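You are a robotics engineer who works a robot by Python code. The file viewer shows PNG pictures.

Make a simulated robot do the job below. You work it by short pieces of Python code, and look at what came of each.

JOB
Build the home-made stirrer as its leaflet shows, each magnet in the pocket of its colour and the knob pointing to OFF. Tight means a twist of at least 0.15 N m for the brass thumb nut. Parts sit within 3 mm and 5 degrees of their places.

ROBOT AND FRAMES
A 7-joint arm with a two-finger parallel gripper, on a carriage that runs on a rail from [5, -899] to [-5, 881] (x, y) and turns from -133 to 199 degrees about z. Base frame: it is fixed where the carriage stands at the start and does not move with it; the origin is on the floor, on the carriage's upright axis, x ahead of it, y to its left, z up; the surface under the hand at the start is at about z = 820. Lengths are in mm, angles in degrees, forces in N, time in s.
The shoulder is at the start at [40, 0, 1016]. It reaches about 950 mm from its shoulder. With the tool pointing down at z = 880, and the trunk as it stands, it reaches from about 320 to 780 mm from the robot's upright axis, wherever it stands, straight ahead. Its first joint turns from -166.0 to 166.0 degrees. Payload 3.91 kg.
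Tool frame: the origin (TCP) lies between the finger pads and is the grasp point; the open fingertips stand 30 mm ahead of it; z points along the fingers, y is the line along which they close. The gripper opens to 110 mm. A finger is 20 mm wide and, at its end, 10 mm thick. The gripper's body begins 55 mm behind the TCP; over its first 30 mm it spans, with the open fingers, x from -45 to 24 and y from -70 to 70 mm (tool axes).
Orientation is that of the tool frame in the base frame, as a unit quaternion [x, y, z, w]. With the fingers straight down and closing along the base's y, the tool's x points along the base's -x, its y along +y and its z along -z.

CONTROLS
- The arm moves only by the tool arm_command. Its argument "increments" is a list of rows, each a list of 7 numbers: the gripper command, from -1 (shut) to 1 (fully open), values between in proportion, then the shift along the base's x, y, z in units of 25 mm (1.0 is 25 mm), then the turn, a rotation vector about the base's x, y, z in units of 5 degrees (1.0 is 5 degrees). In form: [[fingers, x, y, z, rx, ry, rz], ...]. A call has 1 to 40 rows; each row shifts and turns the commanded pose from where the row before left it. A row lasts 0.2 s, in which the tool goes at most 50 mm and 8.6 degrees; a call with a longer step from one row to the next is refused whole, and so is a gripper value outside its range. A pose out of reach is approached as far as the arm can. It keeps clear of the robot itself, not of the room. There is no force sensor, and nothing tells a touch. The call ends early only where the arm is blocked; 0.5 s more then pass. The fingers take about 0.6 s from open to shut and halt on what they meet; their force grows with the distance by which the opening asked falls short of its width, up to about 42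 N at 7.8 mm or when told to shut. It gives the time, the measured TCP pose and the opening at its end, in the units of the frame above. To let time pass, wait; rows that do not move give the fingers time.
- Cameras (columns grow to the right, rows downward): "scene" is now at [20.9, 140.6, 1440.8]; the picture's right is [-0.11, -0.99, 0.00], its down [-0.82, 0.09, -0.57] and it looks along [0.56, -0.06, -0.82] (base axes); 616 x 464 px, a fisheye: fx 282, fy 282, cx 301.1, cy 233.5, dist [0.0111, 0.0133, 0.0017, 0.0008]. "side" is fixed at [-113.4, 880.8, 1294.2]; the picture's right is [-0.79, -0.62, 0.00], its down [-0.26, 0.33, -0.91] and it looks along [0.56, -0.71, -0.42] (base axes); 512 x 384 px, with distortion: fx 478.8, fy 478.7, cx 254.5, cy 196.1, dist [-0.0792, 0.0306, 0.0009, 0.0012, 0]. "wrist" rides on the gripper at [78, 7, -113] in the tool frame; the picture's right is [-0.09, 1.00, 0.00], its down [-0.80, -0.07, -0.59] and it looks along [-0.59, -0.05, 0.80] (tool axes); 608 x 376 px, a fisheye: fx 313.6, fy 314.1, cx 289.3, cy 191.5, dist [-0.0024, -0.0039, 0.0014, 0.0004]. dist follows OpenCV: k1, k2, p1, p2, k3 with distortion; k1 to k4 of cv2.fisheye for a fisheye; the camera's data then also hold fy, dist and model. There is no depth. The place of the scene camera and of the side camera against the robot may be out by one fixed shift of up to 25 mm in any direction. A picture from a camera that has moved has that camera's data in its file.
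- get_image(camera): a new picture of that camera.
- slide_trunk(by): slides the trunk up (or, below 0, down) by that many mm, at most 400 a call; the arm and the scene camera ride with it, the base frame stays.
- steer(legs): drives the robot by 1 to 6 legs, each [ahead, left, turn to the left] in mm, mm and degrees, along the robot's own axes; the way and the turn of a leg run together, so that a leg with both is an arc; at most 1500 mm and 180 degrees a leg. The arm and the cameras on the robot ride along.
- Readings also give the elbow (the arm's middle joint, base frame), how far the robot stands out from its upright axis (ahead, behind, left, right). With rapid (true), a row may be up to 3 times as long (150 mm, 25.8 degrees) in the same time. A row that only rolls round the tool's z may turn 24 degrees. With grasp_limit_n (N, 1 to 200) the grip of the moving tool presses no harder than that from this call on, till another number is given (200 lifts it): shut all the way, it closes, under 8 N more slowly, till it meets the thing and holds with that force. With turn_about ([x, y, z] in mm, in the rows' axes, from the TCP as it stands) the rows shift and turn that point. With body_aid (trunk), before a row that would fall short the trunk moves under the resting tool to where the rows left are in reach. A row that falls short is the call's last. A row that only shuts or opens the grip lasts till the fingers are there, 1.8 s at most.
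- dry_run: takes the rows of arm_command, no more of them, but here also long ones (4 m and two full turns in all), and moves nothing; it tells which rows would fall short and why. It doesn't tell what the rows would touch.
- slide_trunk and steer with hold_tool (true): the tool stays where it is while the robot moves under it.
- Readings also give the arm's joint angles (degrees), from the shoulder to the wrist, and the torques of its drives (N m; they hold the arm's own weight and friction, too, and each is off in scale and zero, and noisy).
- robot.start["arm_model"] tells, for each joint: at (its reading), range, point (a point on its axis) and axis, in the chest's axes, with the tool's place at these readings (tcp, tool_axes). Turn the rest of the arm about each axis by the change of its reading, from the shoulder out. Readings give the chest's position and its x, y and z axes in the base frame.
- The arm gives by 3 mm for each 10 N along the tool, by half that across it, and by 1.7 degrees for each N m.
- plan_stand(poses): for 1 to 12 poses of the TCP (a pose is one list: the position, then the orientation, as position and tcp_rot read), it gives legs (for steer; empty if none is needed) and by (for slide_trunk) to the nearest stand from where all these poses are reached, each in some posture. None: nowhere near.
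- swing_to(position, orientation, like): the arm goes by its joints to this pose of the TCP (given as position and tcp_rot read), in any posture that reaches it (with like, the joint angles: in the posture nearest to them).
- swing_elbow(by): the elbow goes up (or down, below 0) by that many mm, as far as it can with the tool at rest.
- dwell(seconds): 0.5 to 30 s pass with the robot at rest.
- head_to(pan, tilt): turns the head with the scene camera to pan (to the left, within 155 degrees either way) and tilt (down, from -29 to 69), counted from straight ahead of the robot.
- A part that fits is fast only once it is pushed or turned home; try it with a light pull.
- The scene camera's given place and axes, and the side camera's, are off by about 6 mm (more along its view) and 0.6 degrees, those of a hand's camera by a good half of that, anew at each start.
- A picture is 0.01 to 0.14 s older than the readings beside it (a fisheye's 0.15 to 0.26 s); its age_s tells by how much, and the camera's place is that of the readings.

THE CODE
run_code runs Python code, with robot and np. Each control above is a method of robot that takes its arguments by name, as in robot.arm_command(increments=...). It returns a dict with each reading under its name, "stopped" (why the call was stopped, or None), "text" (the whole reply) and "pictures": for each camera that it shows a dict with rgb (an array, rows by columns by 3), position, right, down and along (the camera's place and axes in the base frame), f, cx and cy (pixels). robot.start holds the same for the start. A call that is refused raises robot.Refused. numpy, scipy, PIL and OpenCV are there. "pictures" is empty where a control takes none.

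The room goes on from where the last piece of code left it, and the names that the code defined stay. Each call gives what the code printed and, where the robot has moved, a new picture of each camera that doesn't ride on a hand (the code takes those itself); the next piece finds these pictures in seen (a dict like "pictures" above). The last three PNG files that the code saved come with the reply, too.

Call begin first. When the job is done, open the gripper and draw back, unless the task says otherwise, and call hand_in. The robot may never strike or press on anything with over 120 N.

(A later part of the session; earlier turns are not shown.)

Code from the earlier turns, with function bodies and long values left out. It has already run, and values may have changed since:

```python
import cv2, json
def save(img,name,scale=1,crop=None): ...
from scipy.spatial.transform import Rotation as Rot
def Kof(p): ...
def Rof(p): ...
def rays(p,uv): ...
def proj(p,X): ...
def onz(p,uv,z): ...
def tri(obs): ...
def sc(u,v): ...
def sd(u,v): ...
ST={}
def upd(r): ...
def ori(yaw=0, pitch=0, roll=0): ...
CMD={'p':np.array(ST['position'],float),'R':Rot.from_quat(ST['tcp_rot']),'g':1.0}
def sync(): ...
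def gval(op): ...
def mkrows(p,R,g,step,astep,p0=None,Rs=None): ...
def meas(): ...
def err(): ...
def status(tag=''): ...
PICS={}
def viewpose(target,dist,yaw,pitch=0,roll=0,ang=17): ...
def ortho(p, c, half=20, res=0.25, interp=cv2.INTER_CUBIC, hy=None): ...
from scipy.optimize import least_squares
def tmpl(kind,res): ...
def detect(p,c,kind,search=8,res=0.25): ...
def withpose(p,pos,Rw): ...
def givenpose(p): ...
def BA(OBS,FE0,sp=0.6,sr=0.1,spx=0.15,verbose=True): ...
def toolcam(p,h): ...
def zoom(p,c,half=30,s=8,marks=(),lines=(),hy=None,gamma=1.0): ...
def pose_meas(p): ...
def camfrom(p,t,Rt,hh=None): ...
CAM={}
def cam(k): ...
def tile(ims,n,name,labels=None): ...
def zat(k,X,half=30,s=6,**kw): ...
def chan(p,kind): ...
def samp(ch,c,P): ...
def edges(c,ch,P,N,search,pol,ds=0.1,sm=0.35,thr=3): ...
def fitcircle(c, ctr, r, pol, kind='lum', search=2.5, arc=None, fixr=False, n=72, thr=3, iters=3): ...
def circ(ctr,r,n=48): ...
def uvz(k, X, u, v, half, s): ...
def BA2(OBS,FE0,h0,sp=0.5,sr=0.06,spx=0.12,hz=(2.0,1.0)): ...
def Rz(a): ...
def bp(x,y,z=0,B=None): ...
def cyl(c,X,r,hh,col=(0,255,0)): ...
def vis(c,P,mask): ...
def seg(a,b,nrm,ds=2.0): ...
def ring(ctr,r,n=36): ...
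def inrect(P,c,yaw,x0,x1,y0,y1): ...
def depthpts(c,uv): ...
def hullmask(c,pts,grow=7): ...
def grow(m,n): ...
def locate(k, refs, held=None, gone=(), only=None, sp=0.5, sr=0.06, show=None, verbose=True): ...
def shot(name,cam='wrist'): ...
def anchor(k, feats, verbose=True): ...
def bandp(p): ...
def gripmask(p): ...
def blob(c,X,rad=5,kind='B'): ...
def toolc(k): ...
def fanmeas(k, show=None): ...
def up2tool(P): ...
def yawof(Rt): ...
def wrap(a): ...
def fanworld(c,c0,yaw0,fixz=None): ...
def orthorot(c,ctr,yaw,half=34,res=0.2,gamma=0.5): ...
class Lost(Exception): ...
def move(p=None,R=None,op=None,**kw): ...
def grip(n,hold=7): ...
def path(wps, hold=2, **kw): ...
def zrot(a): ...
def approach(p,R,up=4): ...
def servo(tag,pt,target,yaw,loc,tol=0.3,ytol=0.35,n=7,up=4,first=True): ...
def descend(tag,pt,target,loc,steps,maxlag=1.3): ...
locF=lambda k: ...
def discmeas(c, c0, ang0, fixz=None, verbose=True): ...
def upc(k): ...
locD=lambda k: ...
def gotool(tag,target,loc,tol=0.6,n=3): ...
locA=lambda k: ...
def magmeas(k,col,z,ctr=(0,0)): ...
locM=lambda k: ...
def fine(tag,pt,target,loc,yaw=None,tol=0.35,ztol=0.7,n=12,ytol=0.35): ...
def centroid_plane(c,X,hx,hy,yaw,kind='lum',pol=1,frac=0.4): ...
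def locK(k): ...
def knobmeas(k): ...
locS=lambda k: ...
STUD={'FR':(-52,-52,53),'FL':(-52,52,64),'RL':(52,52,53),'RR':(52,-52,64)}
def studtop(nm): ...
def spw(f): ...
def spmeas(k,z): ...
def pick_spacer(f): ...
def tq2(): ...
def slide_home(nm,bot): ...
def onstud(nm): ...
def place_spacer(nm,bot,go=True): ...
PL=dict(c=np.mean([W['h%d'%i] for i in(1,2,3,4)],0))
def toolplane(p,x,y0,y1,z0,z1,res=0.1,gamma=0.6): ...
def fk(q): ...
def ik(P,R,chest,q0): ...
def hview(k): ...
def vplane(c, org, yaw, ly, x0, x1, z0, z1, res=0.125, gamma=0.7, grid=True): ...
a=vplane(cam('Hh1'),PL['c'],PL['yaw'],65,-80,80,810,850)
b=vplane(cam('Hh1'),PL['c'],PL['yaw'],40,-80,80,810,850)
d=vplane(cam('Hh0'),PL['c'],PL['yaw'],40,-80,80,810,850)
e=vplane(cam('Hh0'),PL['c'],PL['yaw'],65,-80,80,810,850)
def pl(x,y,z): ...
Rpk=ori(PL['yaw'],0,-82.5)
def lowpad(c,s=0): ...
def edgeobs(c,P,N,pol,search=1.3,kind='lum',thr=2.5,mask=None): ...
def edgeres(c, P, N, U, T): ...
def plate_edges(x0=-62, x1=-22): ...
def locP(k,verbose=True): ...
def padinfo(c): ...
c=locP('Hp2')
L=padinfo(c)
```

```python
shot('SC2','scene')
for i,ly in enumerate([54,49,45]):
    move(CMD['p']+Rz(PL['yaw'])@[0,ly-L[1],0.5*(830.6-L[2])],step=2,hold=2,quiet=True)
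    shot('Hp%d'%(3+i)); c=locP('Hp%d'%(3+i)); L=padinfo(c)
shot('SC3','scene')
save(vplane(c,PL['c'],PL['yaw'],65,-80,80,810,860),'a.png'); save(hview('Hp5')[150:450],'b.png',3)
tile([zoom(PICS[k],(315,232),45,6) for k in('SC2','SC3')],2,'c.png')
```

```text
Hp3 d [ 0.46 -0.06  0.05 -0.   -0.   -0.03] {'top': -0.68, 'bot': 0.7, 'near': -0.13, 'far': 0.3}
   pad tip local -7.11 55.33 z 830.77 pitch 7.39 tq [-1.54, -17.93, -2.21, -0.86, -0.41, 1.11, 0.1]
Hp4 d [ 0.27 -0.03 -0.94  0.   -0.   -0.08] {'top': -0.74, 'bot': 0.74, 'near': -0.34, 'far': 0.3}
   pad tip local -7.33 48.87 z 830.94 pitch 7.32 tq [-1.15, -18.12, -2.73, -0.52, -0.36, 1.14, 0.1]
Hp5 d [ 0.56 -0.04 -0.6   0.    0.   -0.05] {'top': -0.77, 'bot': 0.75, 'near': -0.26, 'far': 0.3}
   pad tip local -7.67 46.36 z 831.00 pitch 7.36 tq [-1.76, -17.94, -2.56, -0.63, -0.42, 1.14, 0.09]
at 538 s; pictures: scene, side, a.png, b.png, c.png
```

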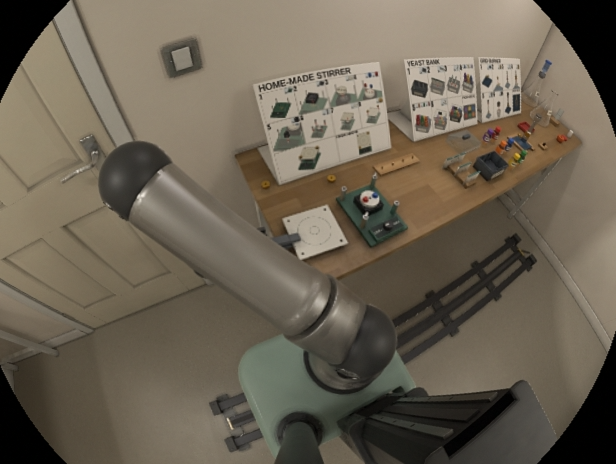

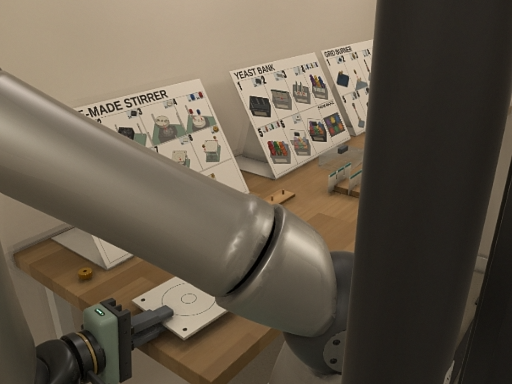

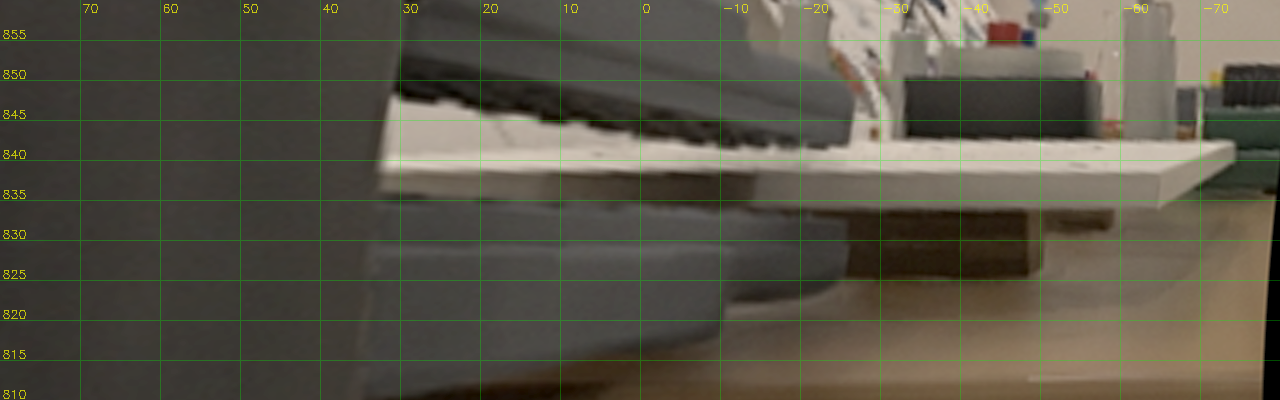

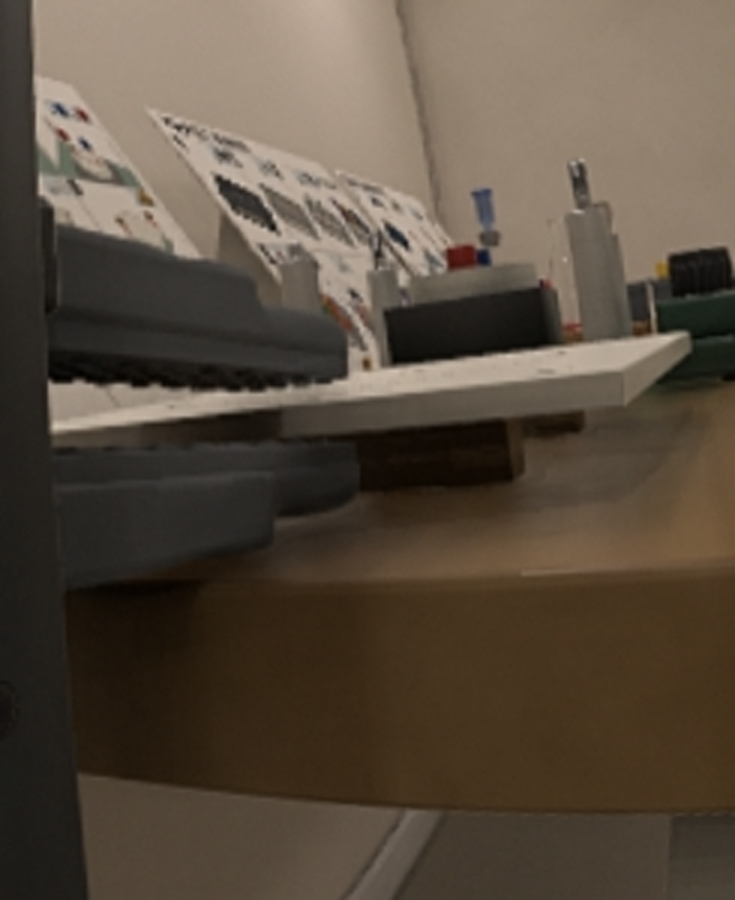

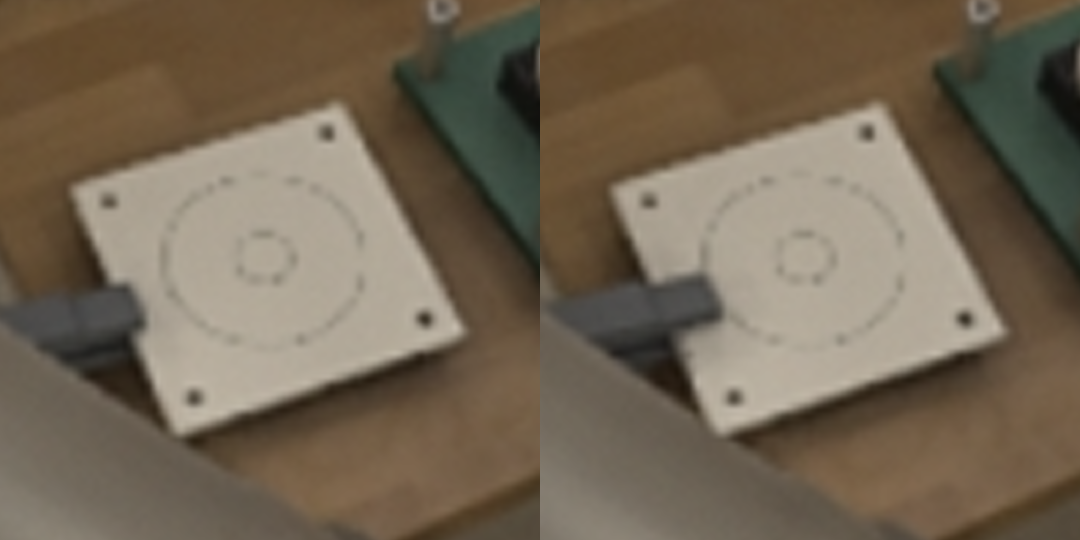

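```python
v=np.array([0,4.7,11.4]); Pc=CMD['p']+CMD['R'].apply(v); Rh=ori(PL['yaw'],0,-90)
wps=[]
for f in np.linspace(0,1,7)[1:]:
    R=ori(PL['yaw'],0,-82.5-7.5*f); wps.append((Pc+[0,0,2.2*f]-R.apply(v),R,25,6))
path(wps,hold=3)
shot('Hp6'); shot('SC4','scene'); padinfo(cam('Hp6'))
grip(42,hold=5)
shot('Hp7'); shot('SC5','scene'); padinfo(cam('Hp7'))
move(CMD['p']+[0,0,12],step=3,hold=3)
shot('Hp8'); padinfo(cam('Hp8'))
save(np.hstack([hview(k)[200:400] for k in('Hp6','Hp7','Hp8')]),'b.png',2)
tile([zoom(PICS[k],(315,232),45,5) for k in('SC3','SC4','SC5')],3,'c.png')
```

```text
pad tip local -7.59 44.24 z 835.23 pitch 0.03 tq [-1.24, -18.73, -2.82, -0.04, -0.39, 1.18, 0.11]
 t 541.2 pos [341.7, 542.3, 839.7] op 4.5 err [-0.03 -0.45 -0.96] [0.25 0.23 0.03] q [-41.8, 56.4, -11.0, 124.1, -49.9, 82.9, 83.9] stopped None
   pad tip local -7.33 44.83 z 837.91 pitch 0.10 tq [-1.16, -18.59, -2.86, -0.43, -0.43, 1.4, 0.11]
 t 542.7 pos [340.9, 541.5, 851.8] op 4.5 err [-0.83 -1.25 -0.86] [0.25 0.23 0.03] q [-42.0, 54.4, -11.4, 125.1, -50.2, 83.4, 83.2] stopped None
   pad tip local -7.68 44.17 z 849.32 pitch 0.10 tq [-1.35, -18.11, -2.74, -0.37, -0.44, 1.38, 0.07]
at 543 s; pictures: scene, side, b.png, c.png
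```

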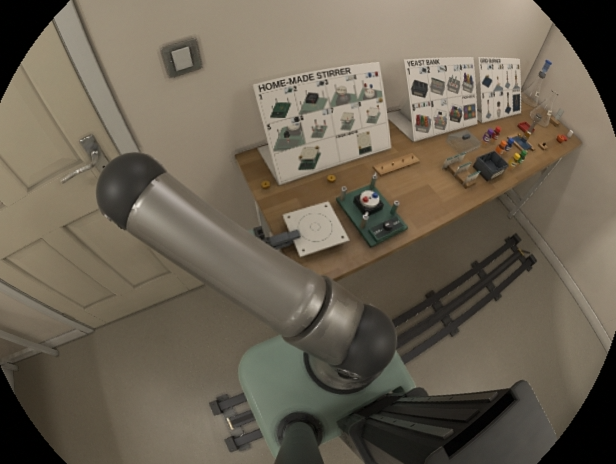

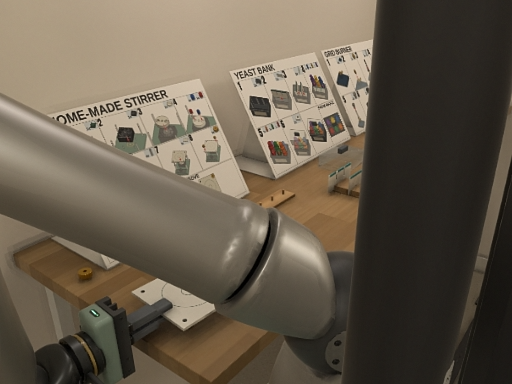

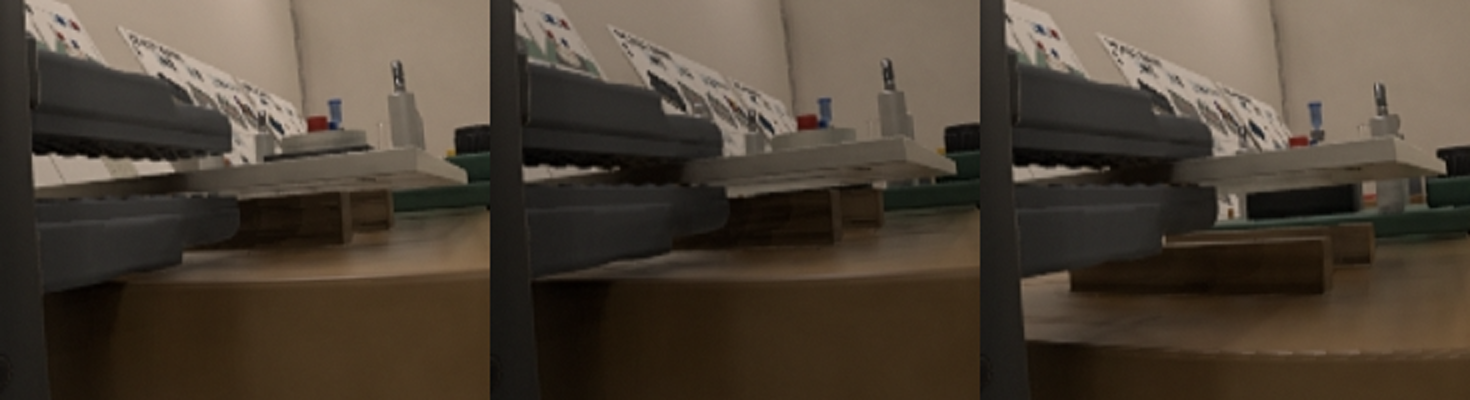

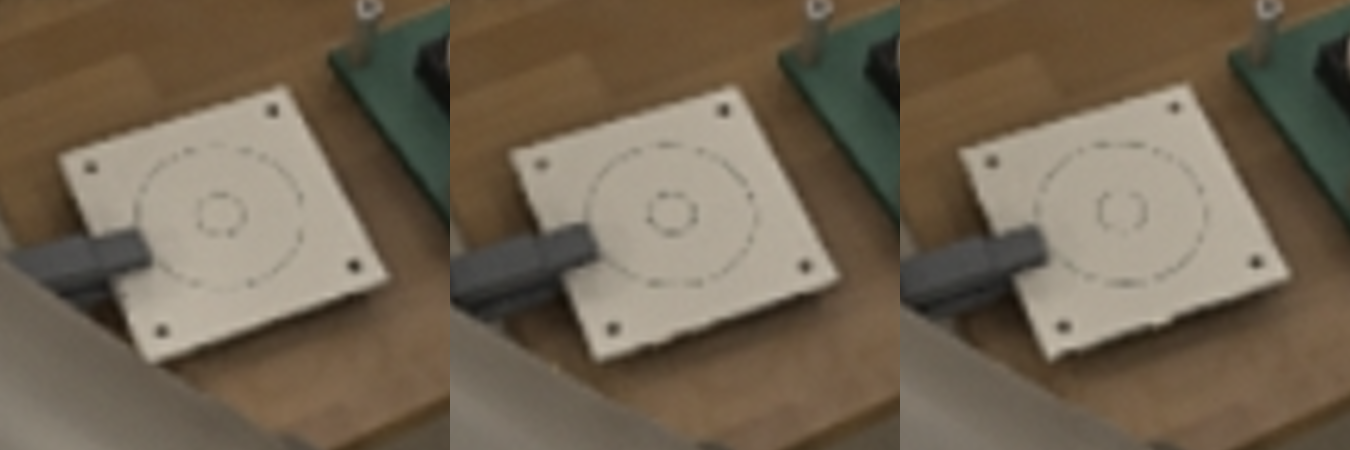

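```python
move(CMD['p']+[0,0,25],step=4,hold=3)
shot('Hp9'); shot('SC6','scene')
RH0=ori(0,0,-90); TH=4.5
def hcam(k): return camfrom(PICS[k],np.zeros(3),RH0)   # level frame fixed to the tool
def platebox(x):
    Rm=Rot.from_euler('xyz',x[3:6],degrees=True).as_matrix(); return lambda P:np.array(x[:3])+np.array(P,float)@Rm.T,Rm
def plate_lines(c,x,col=(0,255,0)):
    f,_=platebox(x); L=[]
    for z in(TH/2,-TH/2):
        cs=[[65,65,z],[-65,65,z],[-65,-65,z],[65,-65,z]]
        for a,b in zip(cs[:-1],cs[1:]): L.append((proj(c,f(np.linspace(a,b,30))),col))
    for a in([-65,65],[-65,-65]): L.append((proj(c,f([a+[TH/2],a+[-TH/2]])),col))
    return L
def hz(c,ctr,half,hy,s,**kw): return np.ascontiguousarray(np.rot90(zoom(c,ctr,half,s,hy=hy,**kw),k=-1))
XP=np.array([7.5,-74.5,0,0,0,0.])
ims=[]
for k in['Hp8','Hp9']:
    c=hcam(k); ims+= [hz(c,(283,70),22,70,9,gamma=.6),hz(c,(283,70),22,70,9,lines=plate_lines(c,XP),gamma=.6)]
tile(ims,1,'a.png')
```

```text
t 544.8 pos [341.8, 542.5, 877.7] op 4.5 err [ 0.07 -0.25  0.04] [0.25 0.23 0.03] q [-42.5, 50.3, -12.0, 126.9, -50.5, 85.0, 81.3] stopped None
at 545 s; pictures: scene, side, a.png
```

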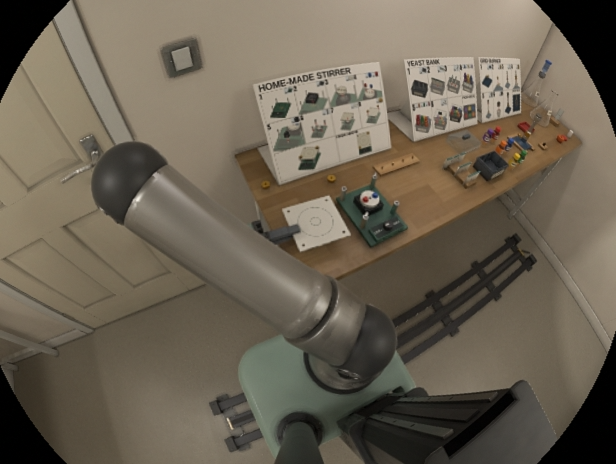

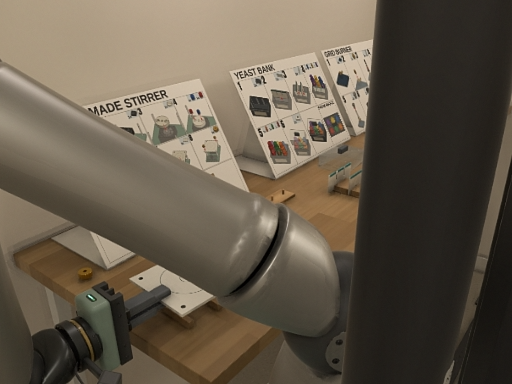

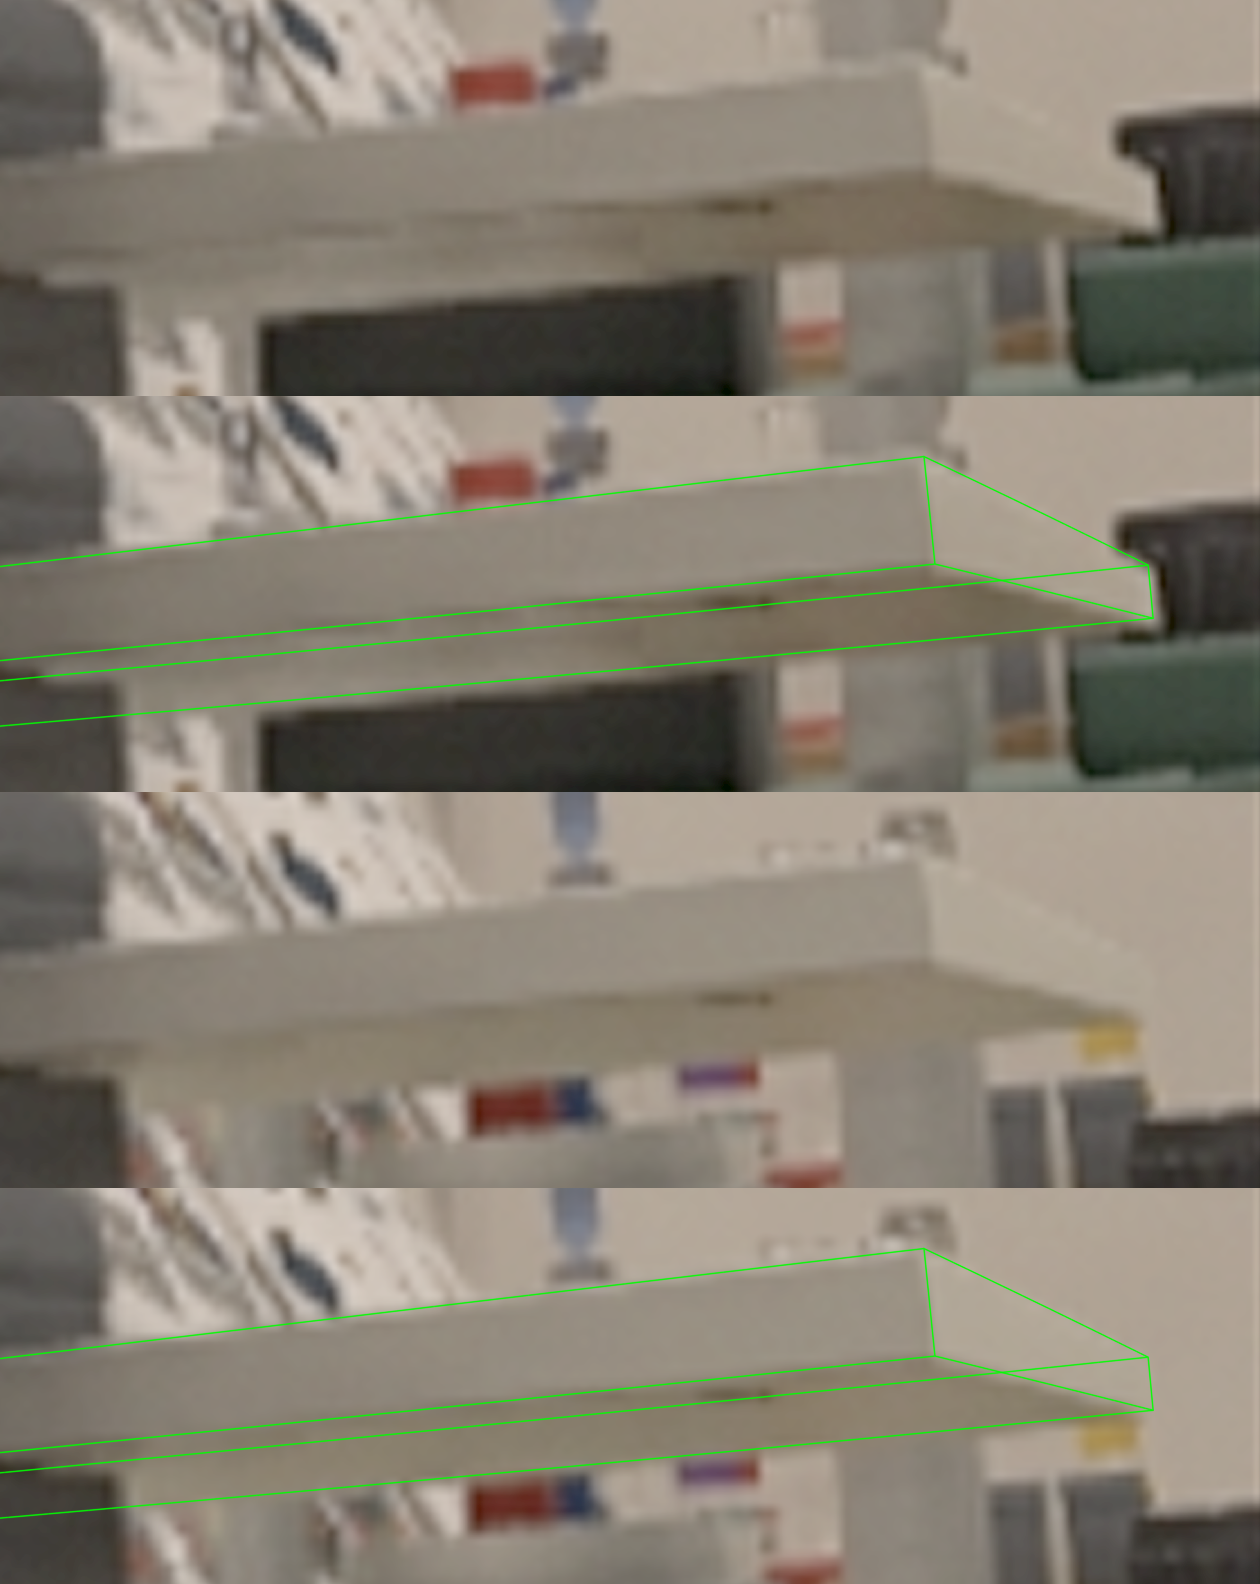

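```python
def platefit(ks,x0,verbose=True):
    x=np.array(x0,float); h2=TH/2
    M=[('top',*seg([-62,65,h2],[-30,65,h2],[0,0,1],1.0),[1,0,0]),('bot',*seg([-62,65,-h2],[-45,65,-h2],[0,0,-1],1.0),[1,0,0]),
       ('near',*seg([-64.9,64.9,1.4],[-64.9,64.9,-1.4],[-1,0,0],0.4),[0,0,1]),('far',*seg([-65,-64.7,1.4],[-65,-64.7,-1.4],[-1,0,0],0.4),[0,0,1]),
       ('farbot',*seg([-58,-65,-h2],[20,-65,-h2],[0,0,-1],2.0),[1,0,0])]
    for it in range(2):
        f,Rm=platebox(x); O=[]
        for k in ks:
            c=hcam(k)
            for nm,P,N,T in M:
                ch=chan(c,'lum'); E,o,gm=edges(c,ch,f(P),N@Rm.T,1.2,0,sm=0.3,thr=6)
                if o.sum()>=3: O.append((nm,c,P[o],proj(c,E[o]),np.array(T,float)))
        def rr(x):
            f,Rm=platebox(x); return [edgeres(c,f(P),None,U,Rm@T) for nm,c,P,U,T in O]
        x=least_squares(lambda x:np.concatenate([r/(0.25*np.sqrt(len(r))) for r in rr(x)]+[[(x[1]+74.5)/0.1,x[4]/0.3]]),x,loss='soft_l1').x
    if verbose: print(x,[(o[0],len(r),round(float(np.median(r)),2)) for o,r in zip(O,rr(x))])
    return x
for ks in(['Hp7'],['Hp8'],['Hp9'],['Hp7','Hp8','Hp9']): XP=platefit(ks,[7.5,-74.5,0,0.3,0,0])
def h2tool(P): return RH0.inv().apply(np.array(P,float))
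PT=bp(0.04,0.09)
Rpl=ori(1.53-XP[5],0,-90)
tcpT=np.r_[PT[:2]-(Rz(1.53-XP[5])@XP[:3])[:2],0]; print(tcpT)
move([CMD['p'][0],CMD['p'][1],928],step=6,quiet=True)
move([tcpT[0],tcpT[1]+1,928],Rpl,step=8,hold=3)
shot('Hq0'); shot('SC7','scene')
def studlines(c,col=(0,255,0)):
    L=[]
    for nm,(x,y,hh) in STUD.items():
        T=studtop(nm); d=T-c['position']; n=np.array([-d[1],d[0],0])/np.hypot(d[0],d[1])
        for s_ in(-1,1):
            L.append((proj(c,[np.r_[T[:2],z]+s_*7*n for z in np.linspace(834,879.7,8)]),col))
            L.append((proj(c,[np.r_[T[:2],z]+s_*(3 if hh>60 else 2.6)*n for z in np.linspace(880,T[2]-1,4)]),(255,255,0)))
    return L
c=cam('Hq0'); save(hz(c,(335,115),95,115,5,lines=studlines(c),gamma=.7),'a.png')
```

```text
[  7.28 -74.5   -0.7    0.35   0.26  -0.21] [('top', 32, 0.4), ('bot', 17, -0.56), ('near', 6, -0.02), ('far', 6, 0.02), ('farbot', 37, 0.01)]
[  7.21 -74.5   -0.33   0.47  -0.09  -0.19] [('top', 29, -0.25), ('bot', 17, 0.25), ('near', 6, 0.0), ('far', 6, 0.0), ('farbot', 36, -0.0)]
[ 14.29 -74.5   -0.15   0.47  -0.03   5.47] [('top', 30, 0.12), ('bot', 17, 0.05), ('near', 6, -0.04), ('farbot', 28, -0.03)]
[  7.24 -74.51  -0.51   0.38   0.11  -0.19] [('top', 32, 0.51), ('bot', 15, -0.52), ('near', 6, 0.19), ('far', 6, 0.03), ('farbot', 37, 0.14), ('top', 29, -0.29), ('bot', 17, 0.0), ('near', 6, -0.19), ('far', 6, -0.03), ('farbot', 36, -0.04), ('top', 28, 0.34), ('bot', 17, -0.25), ('near', 6, -0.19), ('farbot', 30, -0.14)]
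[345.56 368.78   0.  ]
 t 552.1 pos [346.6, 368.7, 928.0] op 4.5 err [ 1.04 -1.08  0.  ] [0.16 0.08 0.15] q [-29.2, 42.8, -26.2, 141.4, -82.8, 72.5, 88.7] stopped None
at 552 s; pictures: scene, side, a.png
```

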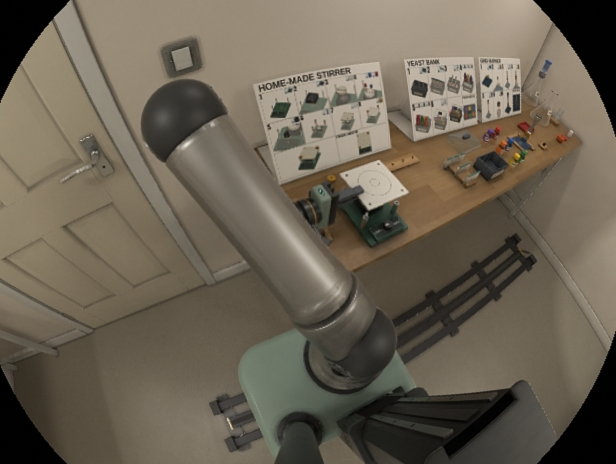

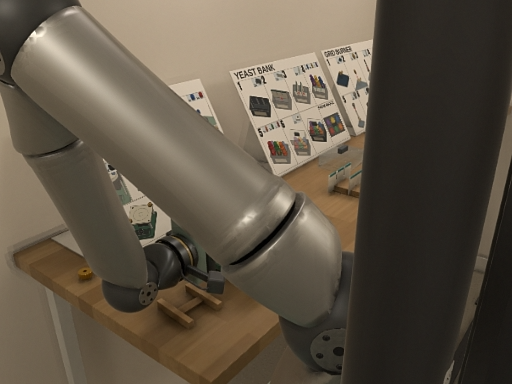

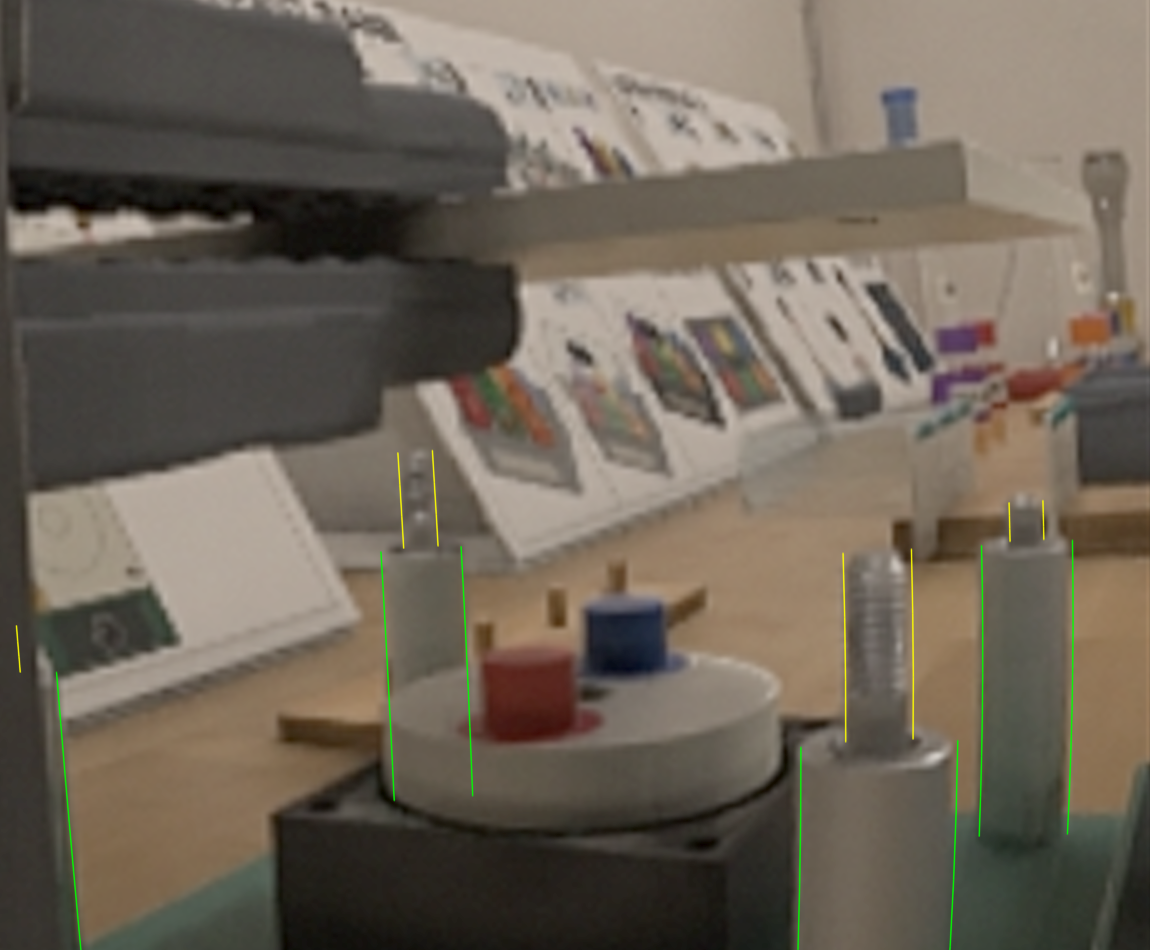

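```python
SPO={'RR':(-0.2,-0.5),'FL':(0.2,0.35),'FR':(-0.1,0.4),'RL':(-0.3,0)}
FANC=np.array([355.0,293.85,0])
def basemodel(c):
    M=[]
    for nm in('FL','FR','RR'):
        T=studtop(nm); hh=STUD[nm][2]; d=T-c['position']; n=np.array([-d[1],d[0],0])/np.hypot(d[0],d[1])
        for s_ in(-1,1):
            if nm!='RR':
                M.append((nm+'stud%d'%s_,*seg(np.r_[T[:2],881.5]+s_*2.6*n,np.r_[T[:2],884.5]+s_*2.6*n,s_*n,0.5),[0,0,1],0.25))
            if nm=='FL': M.append((nm+'thr%d'%s_,*seg(np.r_[T[:2],887]+s_*2.8*n,np.r_[T[:2],895]+s_*2.8*n,s_*n,0.5),[0,0,1],0.3))
            S=T[:2]+SPO[nm]
            M.append((nm+'sp%d'%s_,*seg(np.r_[S,871 if nm=='RR' else 862]+s_*6.9*n,np.r_[S,877]+s_*6.9*n,s_*n,1),[0,0,1],0.6))
    Rf=Rz(1.55); fp=lambda x,y,z:FANC+Rf@[x,y,z]
    M.append(('fanRL',*seg(fp(29.9,29.9,838),fp(29.9,29.9,855),Rf@[1,0,0],1),[0,0,1],0.4))
    M.append(('fanFL',*seg(fp(-29.9,29.9,840),fp(-29.9,29.9,855),Rf@[-1,0,0],1),[0,0,1],0.5))
    M.append(('fanbot',*seg(fp(-25,30,833.9),fp(25,30,833.9),[0,0,-1],2),Rf@[1,0,0],0.4))
    M.append(('fantop',*seg(fp(10,30,858.7),fp(28,30,858.7),[0,0,1],2),Rf@[1,0,0],0.6))
    T=studtop('FL'); M.append(('FLtop',*seg(T+[-1.2,0,-0.3],T+[1.2,0,-0.3],[0,0,1],0.4),[1,0,0],2.0))
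    return M
def locB(k,verbose=True):
    p=PICS[k]; t0,R0_=pose_meas(p); x=np.zeros(6)
    def mkc(x): return camfrom(p,t0+x[:3],Rot.from_rotvec(np.radians(x[3:6]))*R0_)
    f,_=platebox(XP); mk=gripmask(p)|hullmask(hcam(k),f([[a,b,z] for a in(-65,-20,20) for b in(-65,65) for z in(-2.3,2.3)]),2)
    for it in range(2):
        c=mkc(x); O=[]
        for nm,P,N,T,sg in basemodel(c):
            o=edgeobs(c,P,N,0,search=1.3 if it==0 else 0.9,kind='log',thr=5,mask=mk)
            if o is not None and len(o[0])>=0.5*len(P): O.append((nm,)+o+(np.array(T,float),sg))
        fn=lambda x:np.concatenate([edgeres(mkc(x),P,N,U,T)/(sg*np.sqrt(len(P))) for nm,P,N,U,T,sg in O]+[x[:3]/0.45,x[3:]/0.06])
        x=least_squares(fn,x,loss='soft_l1',x_scale=[1,1,1,.2,.2,.2]).x
    c=mkc(x); CAM[k]=c
    if verbose: print(k,'d',x,{nm:round(float(np.median(edgeres(c,P,N,U,T))),2) for nm,P,N,U,T,sg in O})
    return c
def plate_err(c):
    f,_=platebox(XP); out={}
    for nm,(x,y,hh) in STUD.items():
        out[nm]=c['t']+c['Rt'].apply(h2tool(f([[x,y,-TH/2]])[0]))-studtop(nm)
    m=(out['FL']+out['RR'])/2; d=out['FL']-out['RR']; ey=np.degrees(np.cross(Rz(1.53)@[-104,104,0],d)[2]/(2*104**2))
    print('   hole - stud tip:',{k:v for k,v in out.items()},'mean',m,'yaw err %.2f'%ey,'tq',ST['joint torques']); return m,ey
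XP=platefit(['Hp8'],[7.5,-74.5,0,0.3,0,0]); XP[1]=-74.4
c=locB('Hq0'); m,ey=plate_err(c)
move(CMD['p']-m*[0.8,0.8,0]+[0,0,-(m[2]-10)],zrot(-ey*0.7)*CMD['R'],step=4,hold=3,quiet=True)
shot('Hq1'); c=locB('Hq1'); m,ey=plate_err(c)
move(CMD['p']-m*[0.5,0.5,0]+[0,0,-(m[2]-3)],zrot(-ey*0.5)*CMD['R'],step=3,hold=3,quiet=True)
shot('Hq2'); c=locB('Hq2'); m,ey=plate_err(c)
print(platefit(['Hq2'],XP))
save(hz(c,(310,100),70,100,6,lines=studlines(c),gamma=.7),'a.png')
```

```text
[  7.21 -74.5   -0.33   0.47  -0.09  -0.19] [('top', 29, -0.25), ('bot', 17, 0.25), ('near', 6, 0.0), ('far', 6, 0.0), ('farbot', 36, -0.0)]
Hq0 d [-0.34  0.69  0.14  0.01 -0.01 -0.05] {'FLstud-1': -0.22, 'FLsp-1': -0.12, 'FLstud1': 0.47, 'FLthr1': -0.2, 'FLsp1': 0.47, 'FRsp-1': 0.61, 'FRstud1': 0.3, 'FRsp1': 0.31, 'RRsp-1': 0.37, 'fanRL': -0.73, 'fanFL': -0.51, 'fanbot': 0.27, 'fantop': -0.52}
   hole - stud tip: {'FR': array([ 0.8 ,  0.89, 37.49]), 'FL': array([ 0.74,  0.73, 27.54]), 'RL': array([ 0.59,  0.74, 38.46]), 'RR': array([ 0.79,  0.94, 26.4 ])} mean [ 0.77  0.84 26.97] yaw err 0.07 tq [-1.47, -15.13, -3.75, -1.01, -0.27, 1.41, 0.11]
Hq1 d [-0.13  0.77 -0.27  0.02 -0.01  0.06] {'FLstud-1': -1.56, 'FLthr-1': 0.51, 'FLsp-1': -0.19, 'FLstud1': 0.51, 'FLthr1': -0.41, 'FLsp1': 0.28, 'FRstud-1': -0.11, 'FRsp-1': 0.02, 'FRstud1': -0.11, 'FRsp1': 0.81, 'RRsp-1': -0.06, 'fanRL': -0.56, 'fanFL': -0.3, 'fanbot': -0.09, 'fantop': -0.28, 'FLtop': 1.18}
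   hole - stud tip: {'FR': array([-0.82, -0.48, 20.25]), 'FL': array([-0.92, -0.64, 10.16]), 'RL': array([-1.07, -0.59, 21.1 ]), 'RR': array([-0.82, -0.38,  9.19])} mean [-0.87 -0.51  9.67] yaw err 0.10 tq [-1.56, -15.83, -4.12, 0.12, -0.24, 1.4, 0.07]
Hq2 d [ 0.18  0.59 -0.42  0.01 -0.01  0.04] {'FLstud-1': -0.35, 'FLthr-1': 0.68, 'FLsp-1': -0.01, 'FLstud1': 0.57, 'FLthr1': -0.23, 'FLsp1': 0.46, 'FRstud-1': -0.26, 'FRsp-1': 0.27, 'FRstud1': 0.14, 'FRsp1': 0.01, 'RRsp-1': -0.07, 'fanRL': -0.58, 'fanFL': -0.33, 'fanbot': 0.01, 'fantop': -0.41}
   hole - stud tip: {'FR': array([ 0.89,  0.6 , 13.96]), 'FL': array([0.79, 0.44, 3.99]), 'RL': array([ 0.64,  0.49, 14.96]), 'RR': array([0.89, 0.7 , 2.93])} mean [0.84 0.57 3.46] yaw err 0.10 tq [-1.82, -16.02, -3.89, 0.03, -0.26, 1.4, 0.1]
[  6.8  -74.5   -0.25   0.16  -0.06  -0.47] [('top', 29, -0.03), ('bot', 15, 0.23), ('near', 6, -0.0), ('far', 6, 0.04), ('farbot', 34, -0.06)]
[  6.8  -74.5   -0.25   0.16  -0.06  -0.47]
at 555 s; pictures: scene, side, a.png
```

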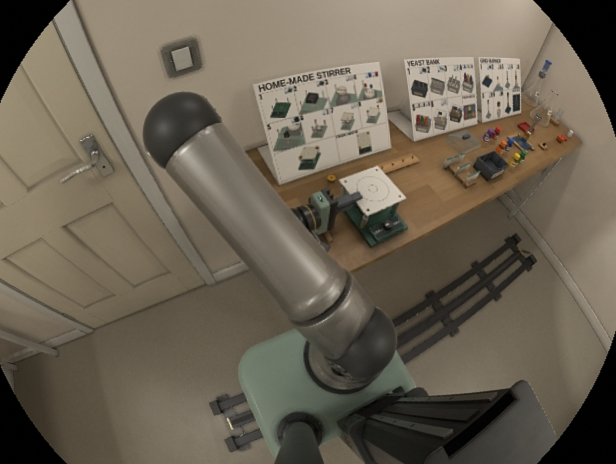

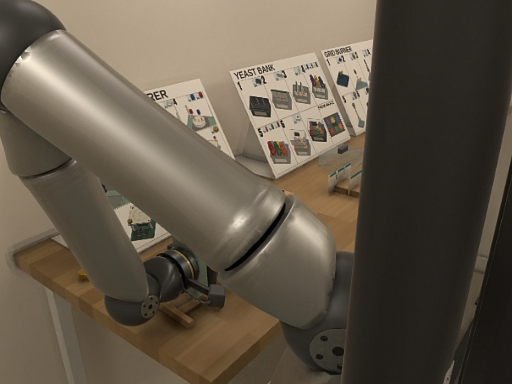

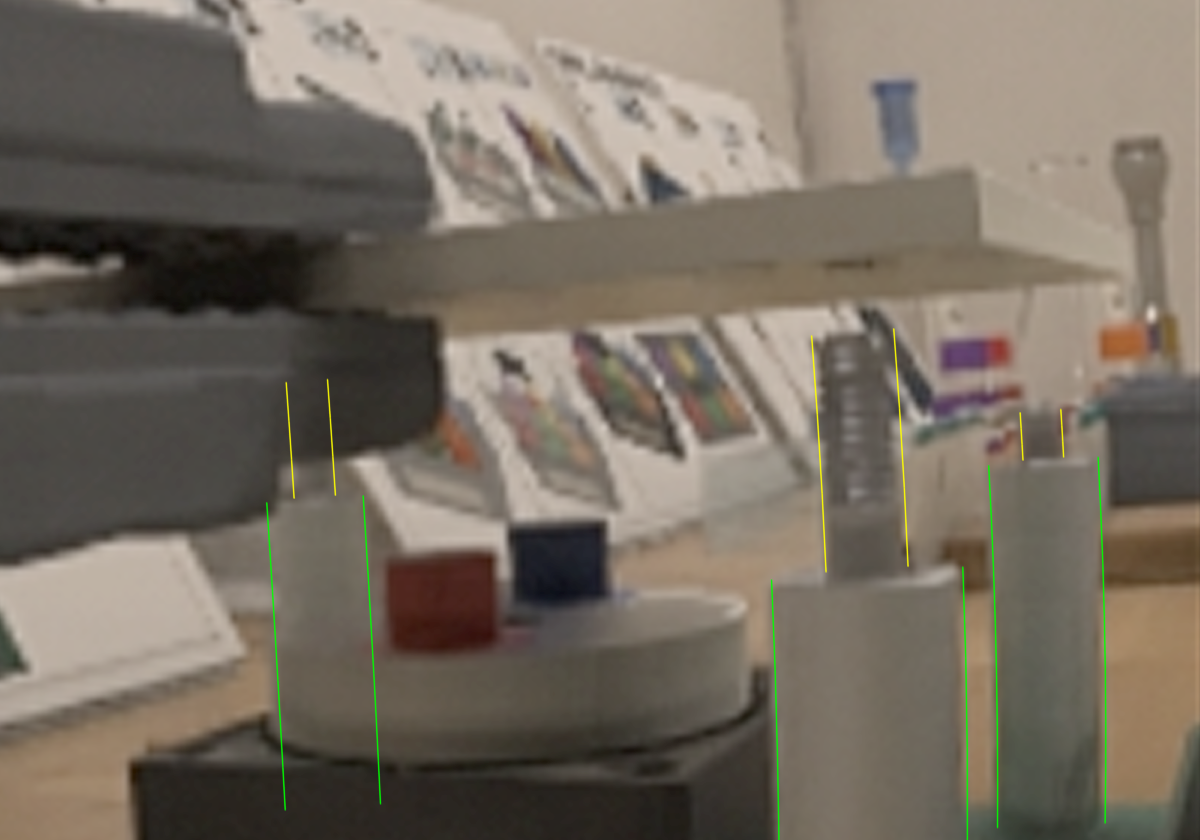

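```python
def plate_err(c,quiet=False):
    f,_=platebox(XP); out={}
    for nm,(x,y,hh) in STUD.items():
        out[nm]=c['t']+c['Rt'].apply(h2tool(f([[x,y,-TH/2]])[0]))-studtop(nm)-[0,0.3,0]
    m=(out['FL']+out['RR'])/2; d=out['FL']-out['RR']; ey=np.degrees(np.cross(Rz(1.53)@[-104,104,0],d)[2]/(2*104**2))
    print('   FL',out['FL'],'RR',out['RR'],'yaw err %.2f'%ey,'lag %.2f'%(c['t'][2]-CMD['p'][2]),'tq',ST['joint torques']); return m,ey
for i in range(6):
    move(CMD['p']-m*[0.45,0.45,0]+[0,0,-0.5*(m[2]-2)],step=3,hold=3,quiet=True)
    shot('Hq3'); c=locB('Hq3',False); m,ey=plate_err(c)
    if np.hypot(*m[:2])<0.55: break
lag0=c['t'][2]-CMD['p'][2]
if np.hypot(*m[:2])<0.7:
    for d in[1.5,1.5,1.5,1.5]:
        move(CMD['p']+[0,0,-d],step=1.5,hold=3,quiet=True)
        shot('Hq4'); c=locB('Hq4',False); m,ey=plate_err(c)
        if c['t'][2]-CMD['p'][2]-lag0>1.3: print('blocked'); break
    print(platefit(['Hq4'],XP))
save(hz(c,(300,100),60,100,6,gamma=.7),'a.png')
p=shot('SC8','scene'); save(zoom(p,(372,200),45,8),'b.png')
```

```text
FL [0.1  0.33 4.08] RR [0.15 0.53 3.16] yaw err 0.07 lag 0.54 tq [-1.37, -15.73, -3.85, -0.27, -0.27, 1.45, 0.13]
   FL [-1.03  0.15  1.49] RR [-1.07  0.28  0.46] yaw err 0.03 lag -0.52 tq [-1.29, -14.97, -3.7, -0.02, -0.13, 1.44, 0.07]
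   FL [-0.56  0.02  0.03] RR [-0.62  0.1  -0.97] yaw err 0.01 lag -0.54 tq [-1.57, -16.07, -4.06, 0.05, -0.22, 1.4, 0.12]
   FL [-0.45  0.31 -0.91] RR [-0.37  0.54 -1.67] yaw err 0.09 lag -0.07 tq [-1.65, -15.8, -3.92, 0.24, -0.24, 1.17, 0.06]
   FL [-0.27  0.46 -2.21] RR [-0.25  0.64 -3.17] yaw err 0.06 lag 0.29 tq [-0.72, -15.37, -4.91, -0.17, -0.33, 1.33, 0.07]
[  6.92 -74.5   -0.3    0.07   0.06  -0.4 ] [('top', 28, -0.4), ('bot', 16, 0.9), ('near', 6, -0.05), ('far', 6, -0.03), ('farbot', 32, -0.05)]
[  6.92 -74.5   -0.3    0.07   0.06  -0.4 ]
at 560 s; pictures: scene, side, a.png, b.png
```

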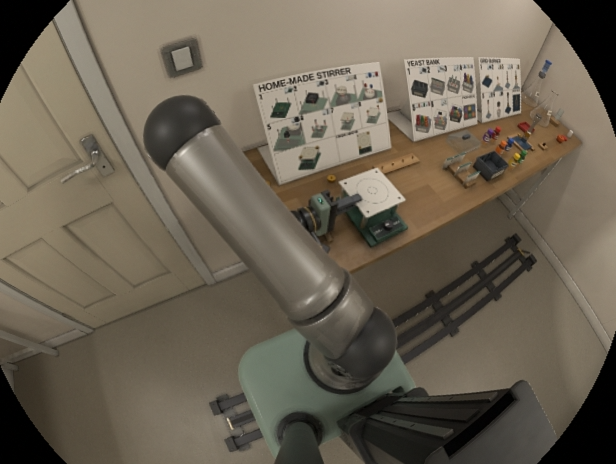

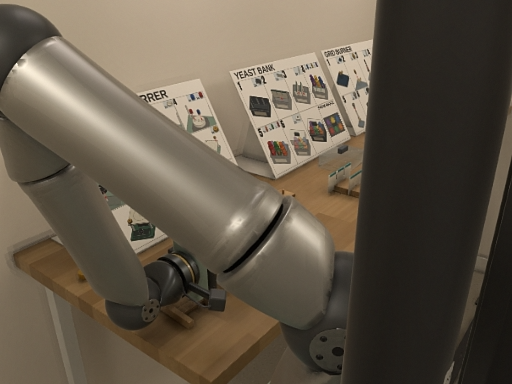

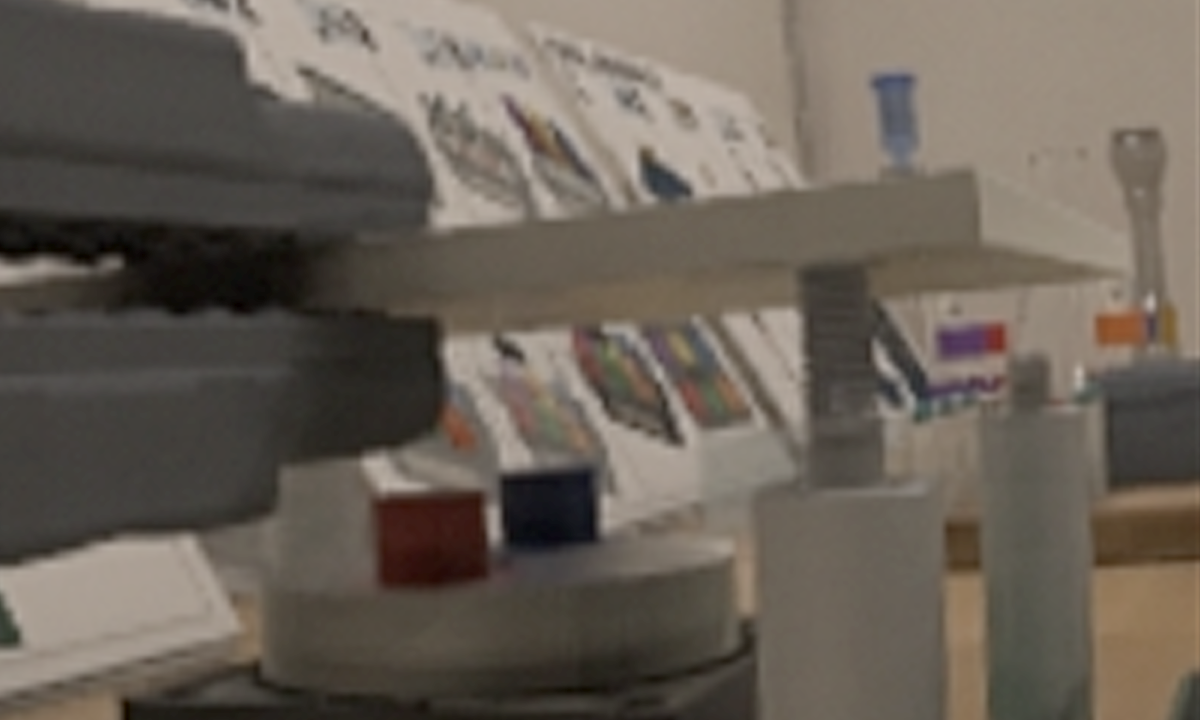

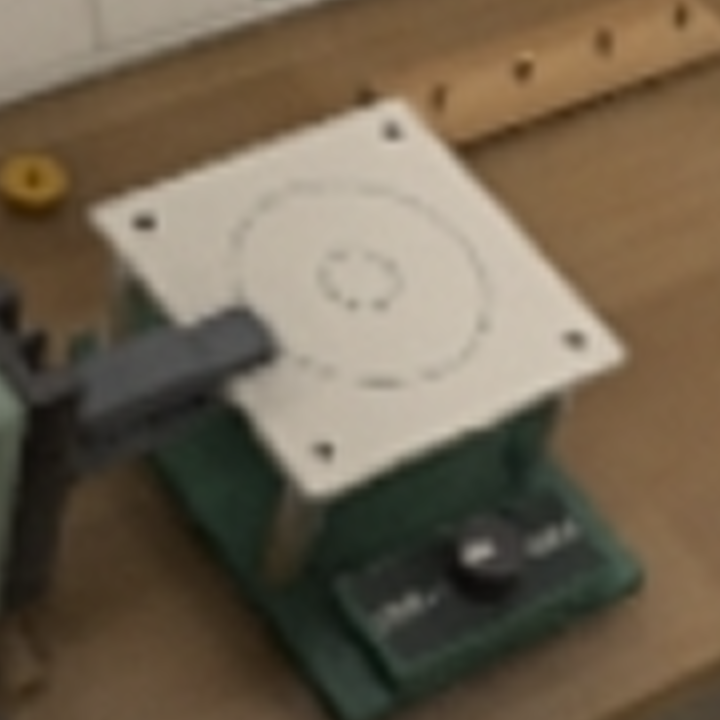

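```python
for d in[2,2,2,1.5,1.5]:
    move(CMD['p']+[0,0,-d],step=1.5,hold=3,quiet=True)
    shot('Hq5'); c=locB('Hq5',False); m,ey=plate_err(c); print('   tcp',c['t'])
    if c['t'][2]-CMD['p'][2]>1.6: print('blocked'); break
print(platefit(['Hq5'],XP))
save(hz(c,(300,100),60,100,6,gamma=.7),'a.png')
p=shot('SC8','scene'); save(zoom(p,(355,210),60,7),'b.png')
p=shot('SD8','side'); save(zoom(p,(170,295),65,7),'c.png')
```

```text
FL [ 0.32  0.73 -4.67] RR [ 0.38  0.95 -5.77] yaw err 0.08 lag -0.23 tq [-1.06, -15.76, -4.48, 0.49, -0.22, 1.36, 0.09]
   tcp [345.86 369.77 895.4 ]
   FL [ 0.13  0.68 -6.26] RR [ 0.27  0.98 -7.12] yaw err 0.12 lag 0.16 tq [-0.58, -15.84, -4.76, 0.05, -0.31, 1.17, 0.06]
   tcp [345.65 369.76 893.79]
   FL [-0.23  0.09 -8.13] RR [-0.18  0.3  -8.96] yaw err 0.07 lag 0.28 tq [-0.81, -15.26, -4.58, 0.36, -0.18, 1.17, 0.08]
   tcp [345.31 369.13 891.91]
   FL [  0.08   0.71 -10.15] RR [  0.28   1.08 -11.1 ] yaw err 0.16 lag -0.24 tq [-0.35, -15.67, -4.89, 0.83, -0.08, 1.35, 0.11]
   tcp [345.58 369.81 889.89]
   FL [  0.05   0.75 -10.69] RR [  0.19   1.06 -11.84] yaw err 0.12 lag 0.81 tq [-1.21, -15.66, -3.44, -0.5, -0.55, 0.63, 0.04]
   tcp [345.57 369.82 889.43]
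[  6.89 -74.5    0.02   0.04  -0.14  -0.42] [('top', 26, 0.02), ('bot', 17, 0.0), ('near', 6, -0.04), ('far', 6, -0.02), ('farbot', 27, -0.04)]
[  6.89 -74.5    0.02   0.04  -0.14  -0.42]
at 565 s; pictures: scene, side, a.png, b.png, c.png
```

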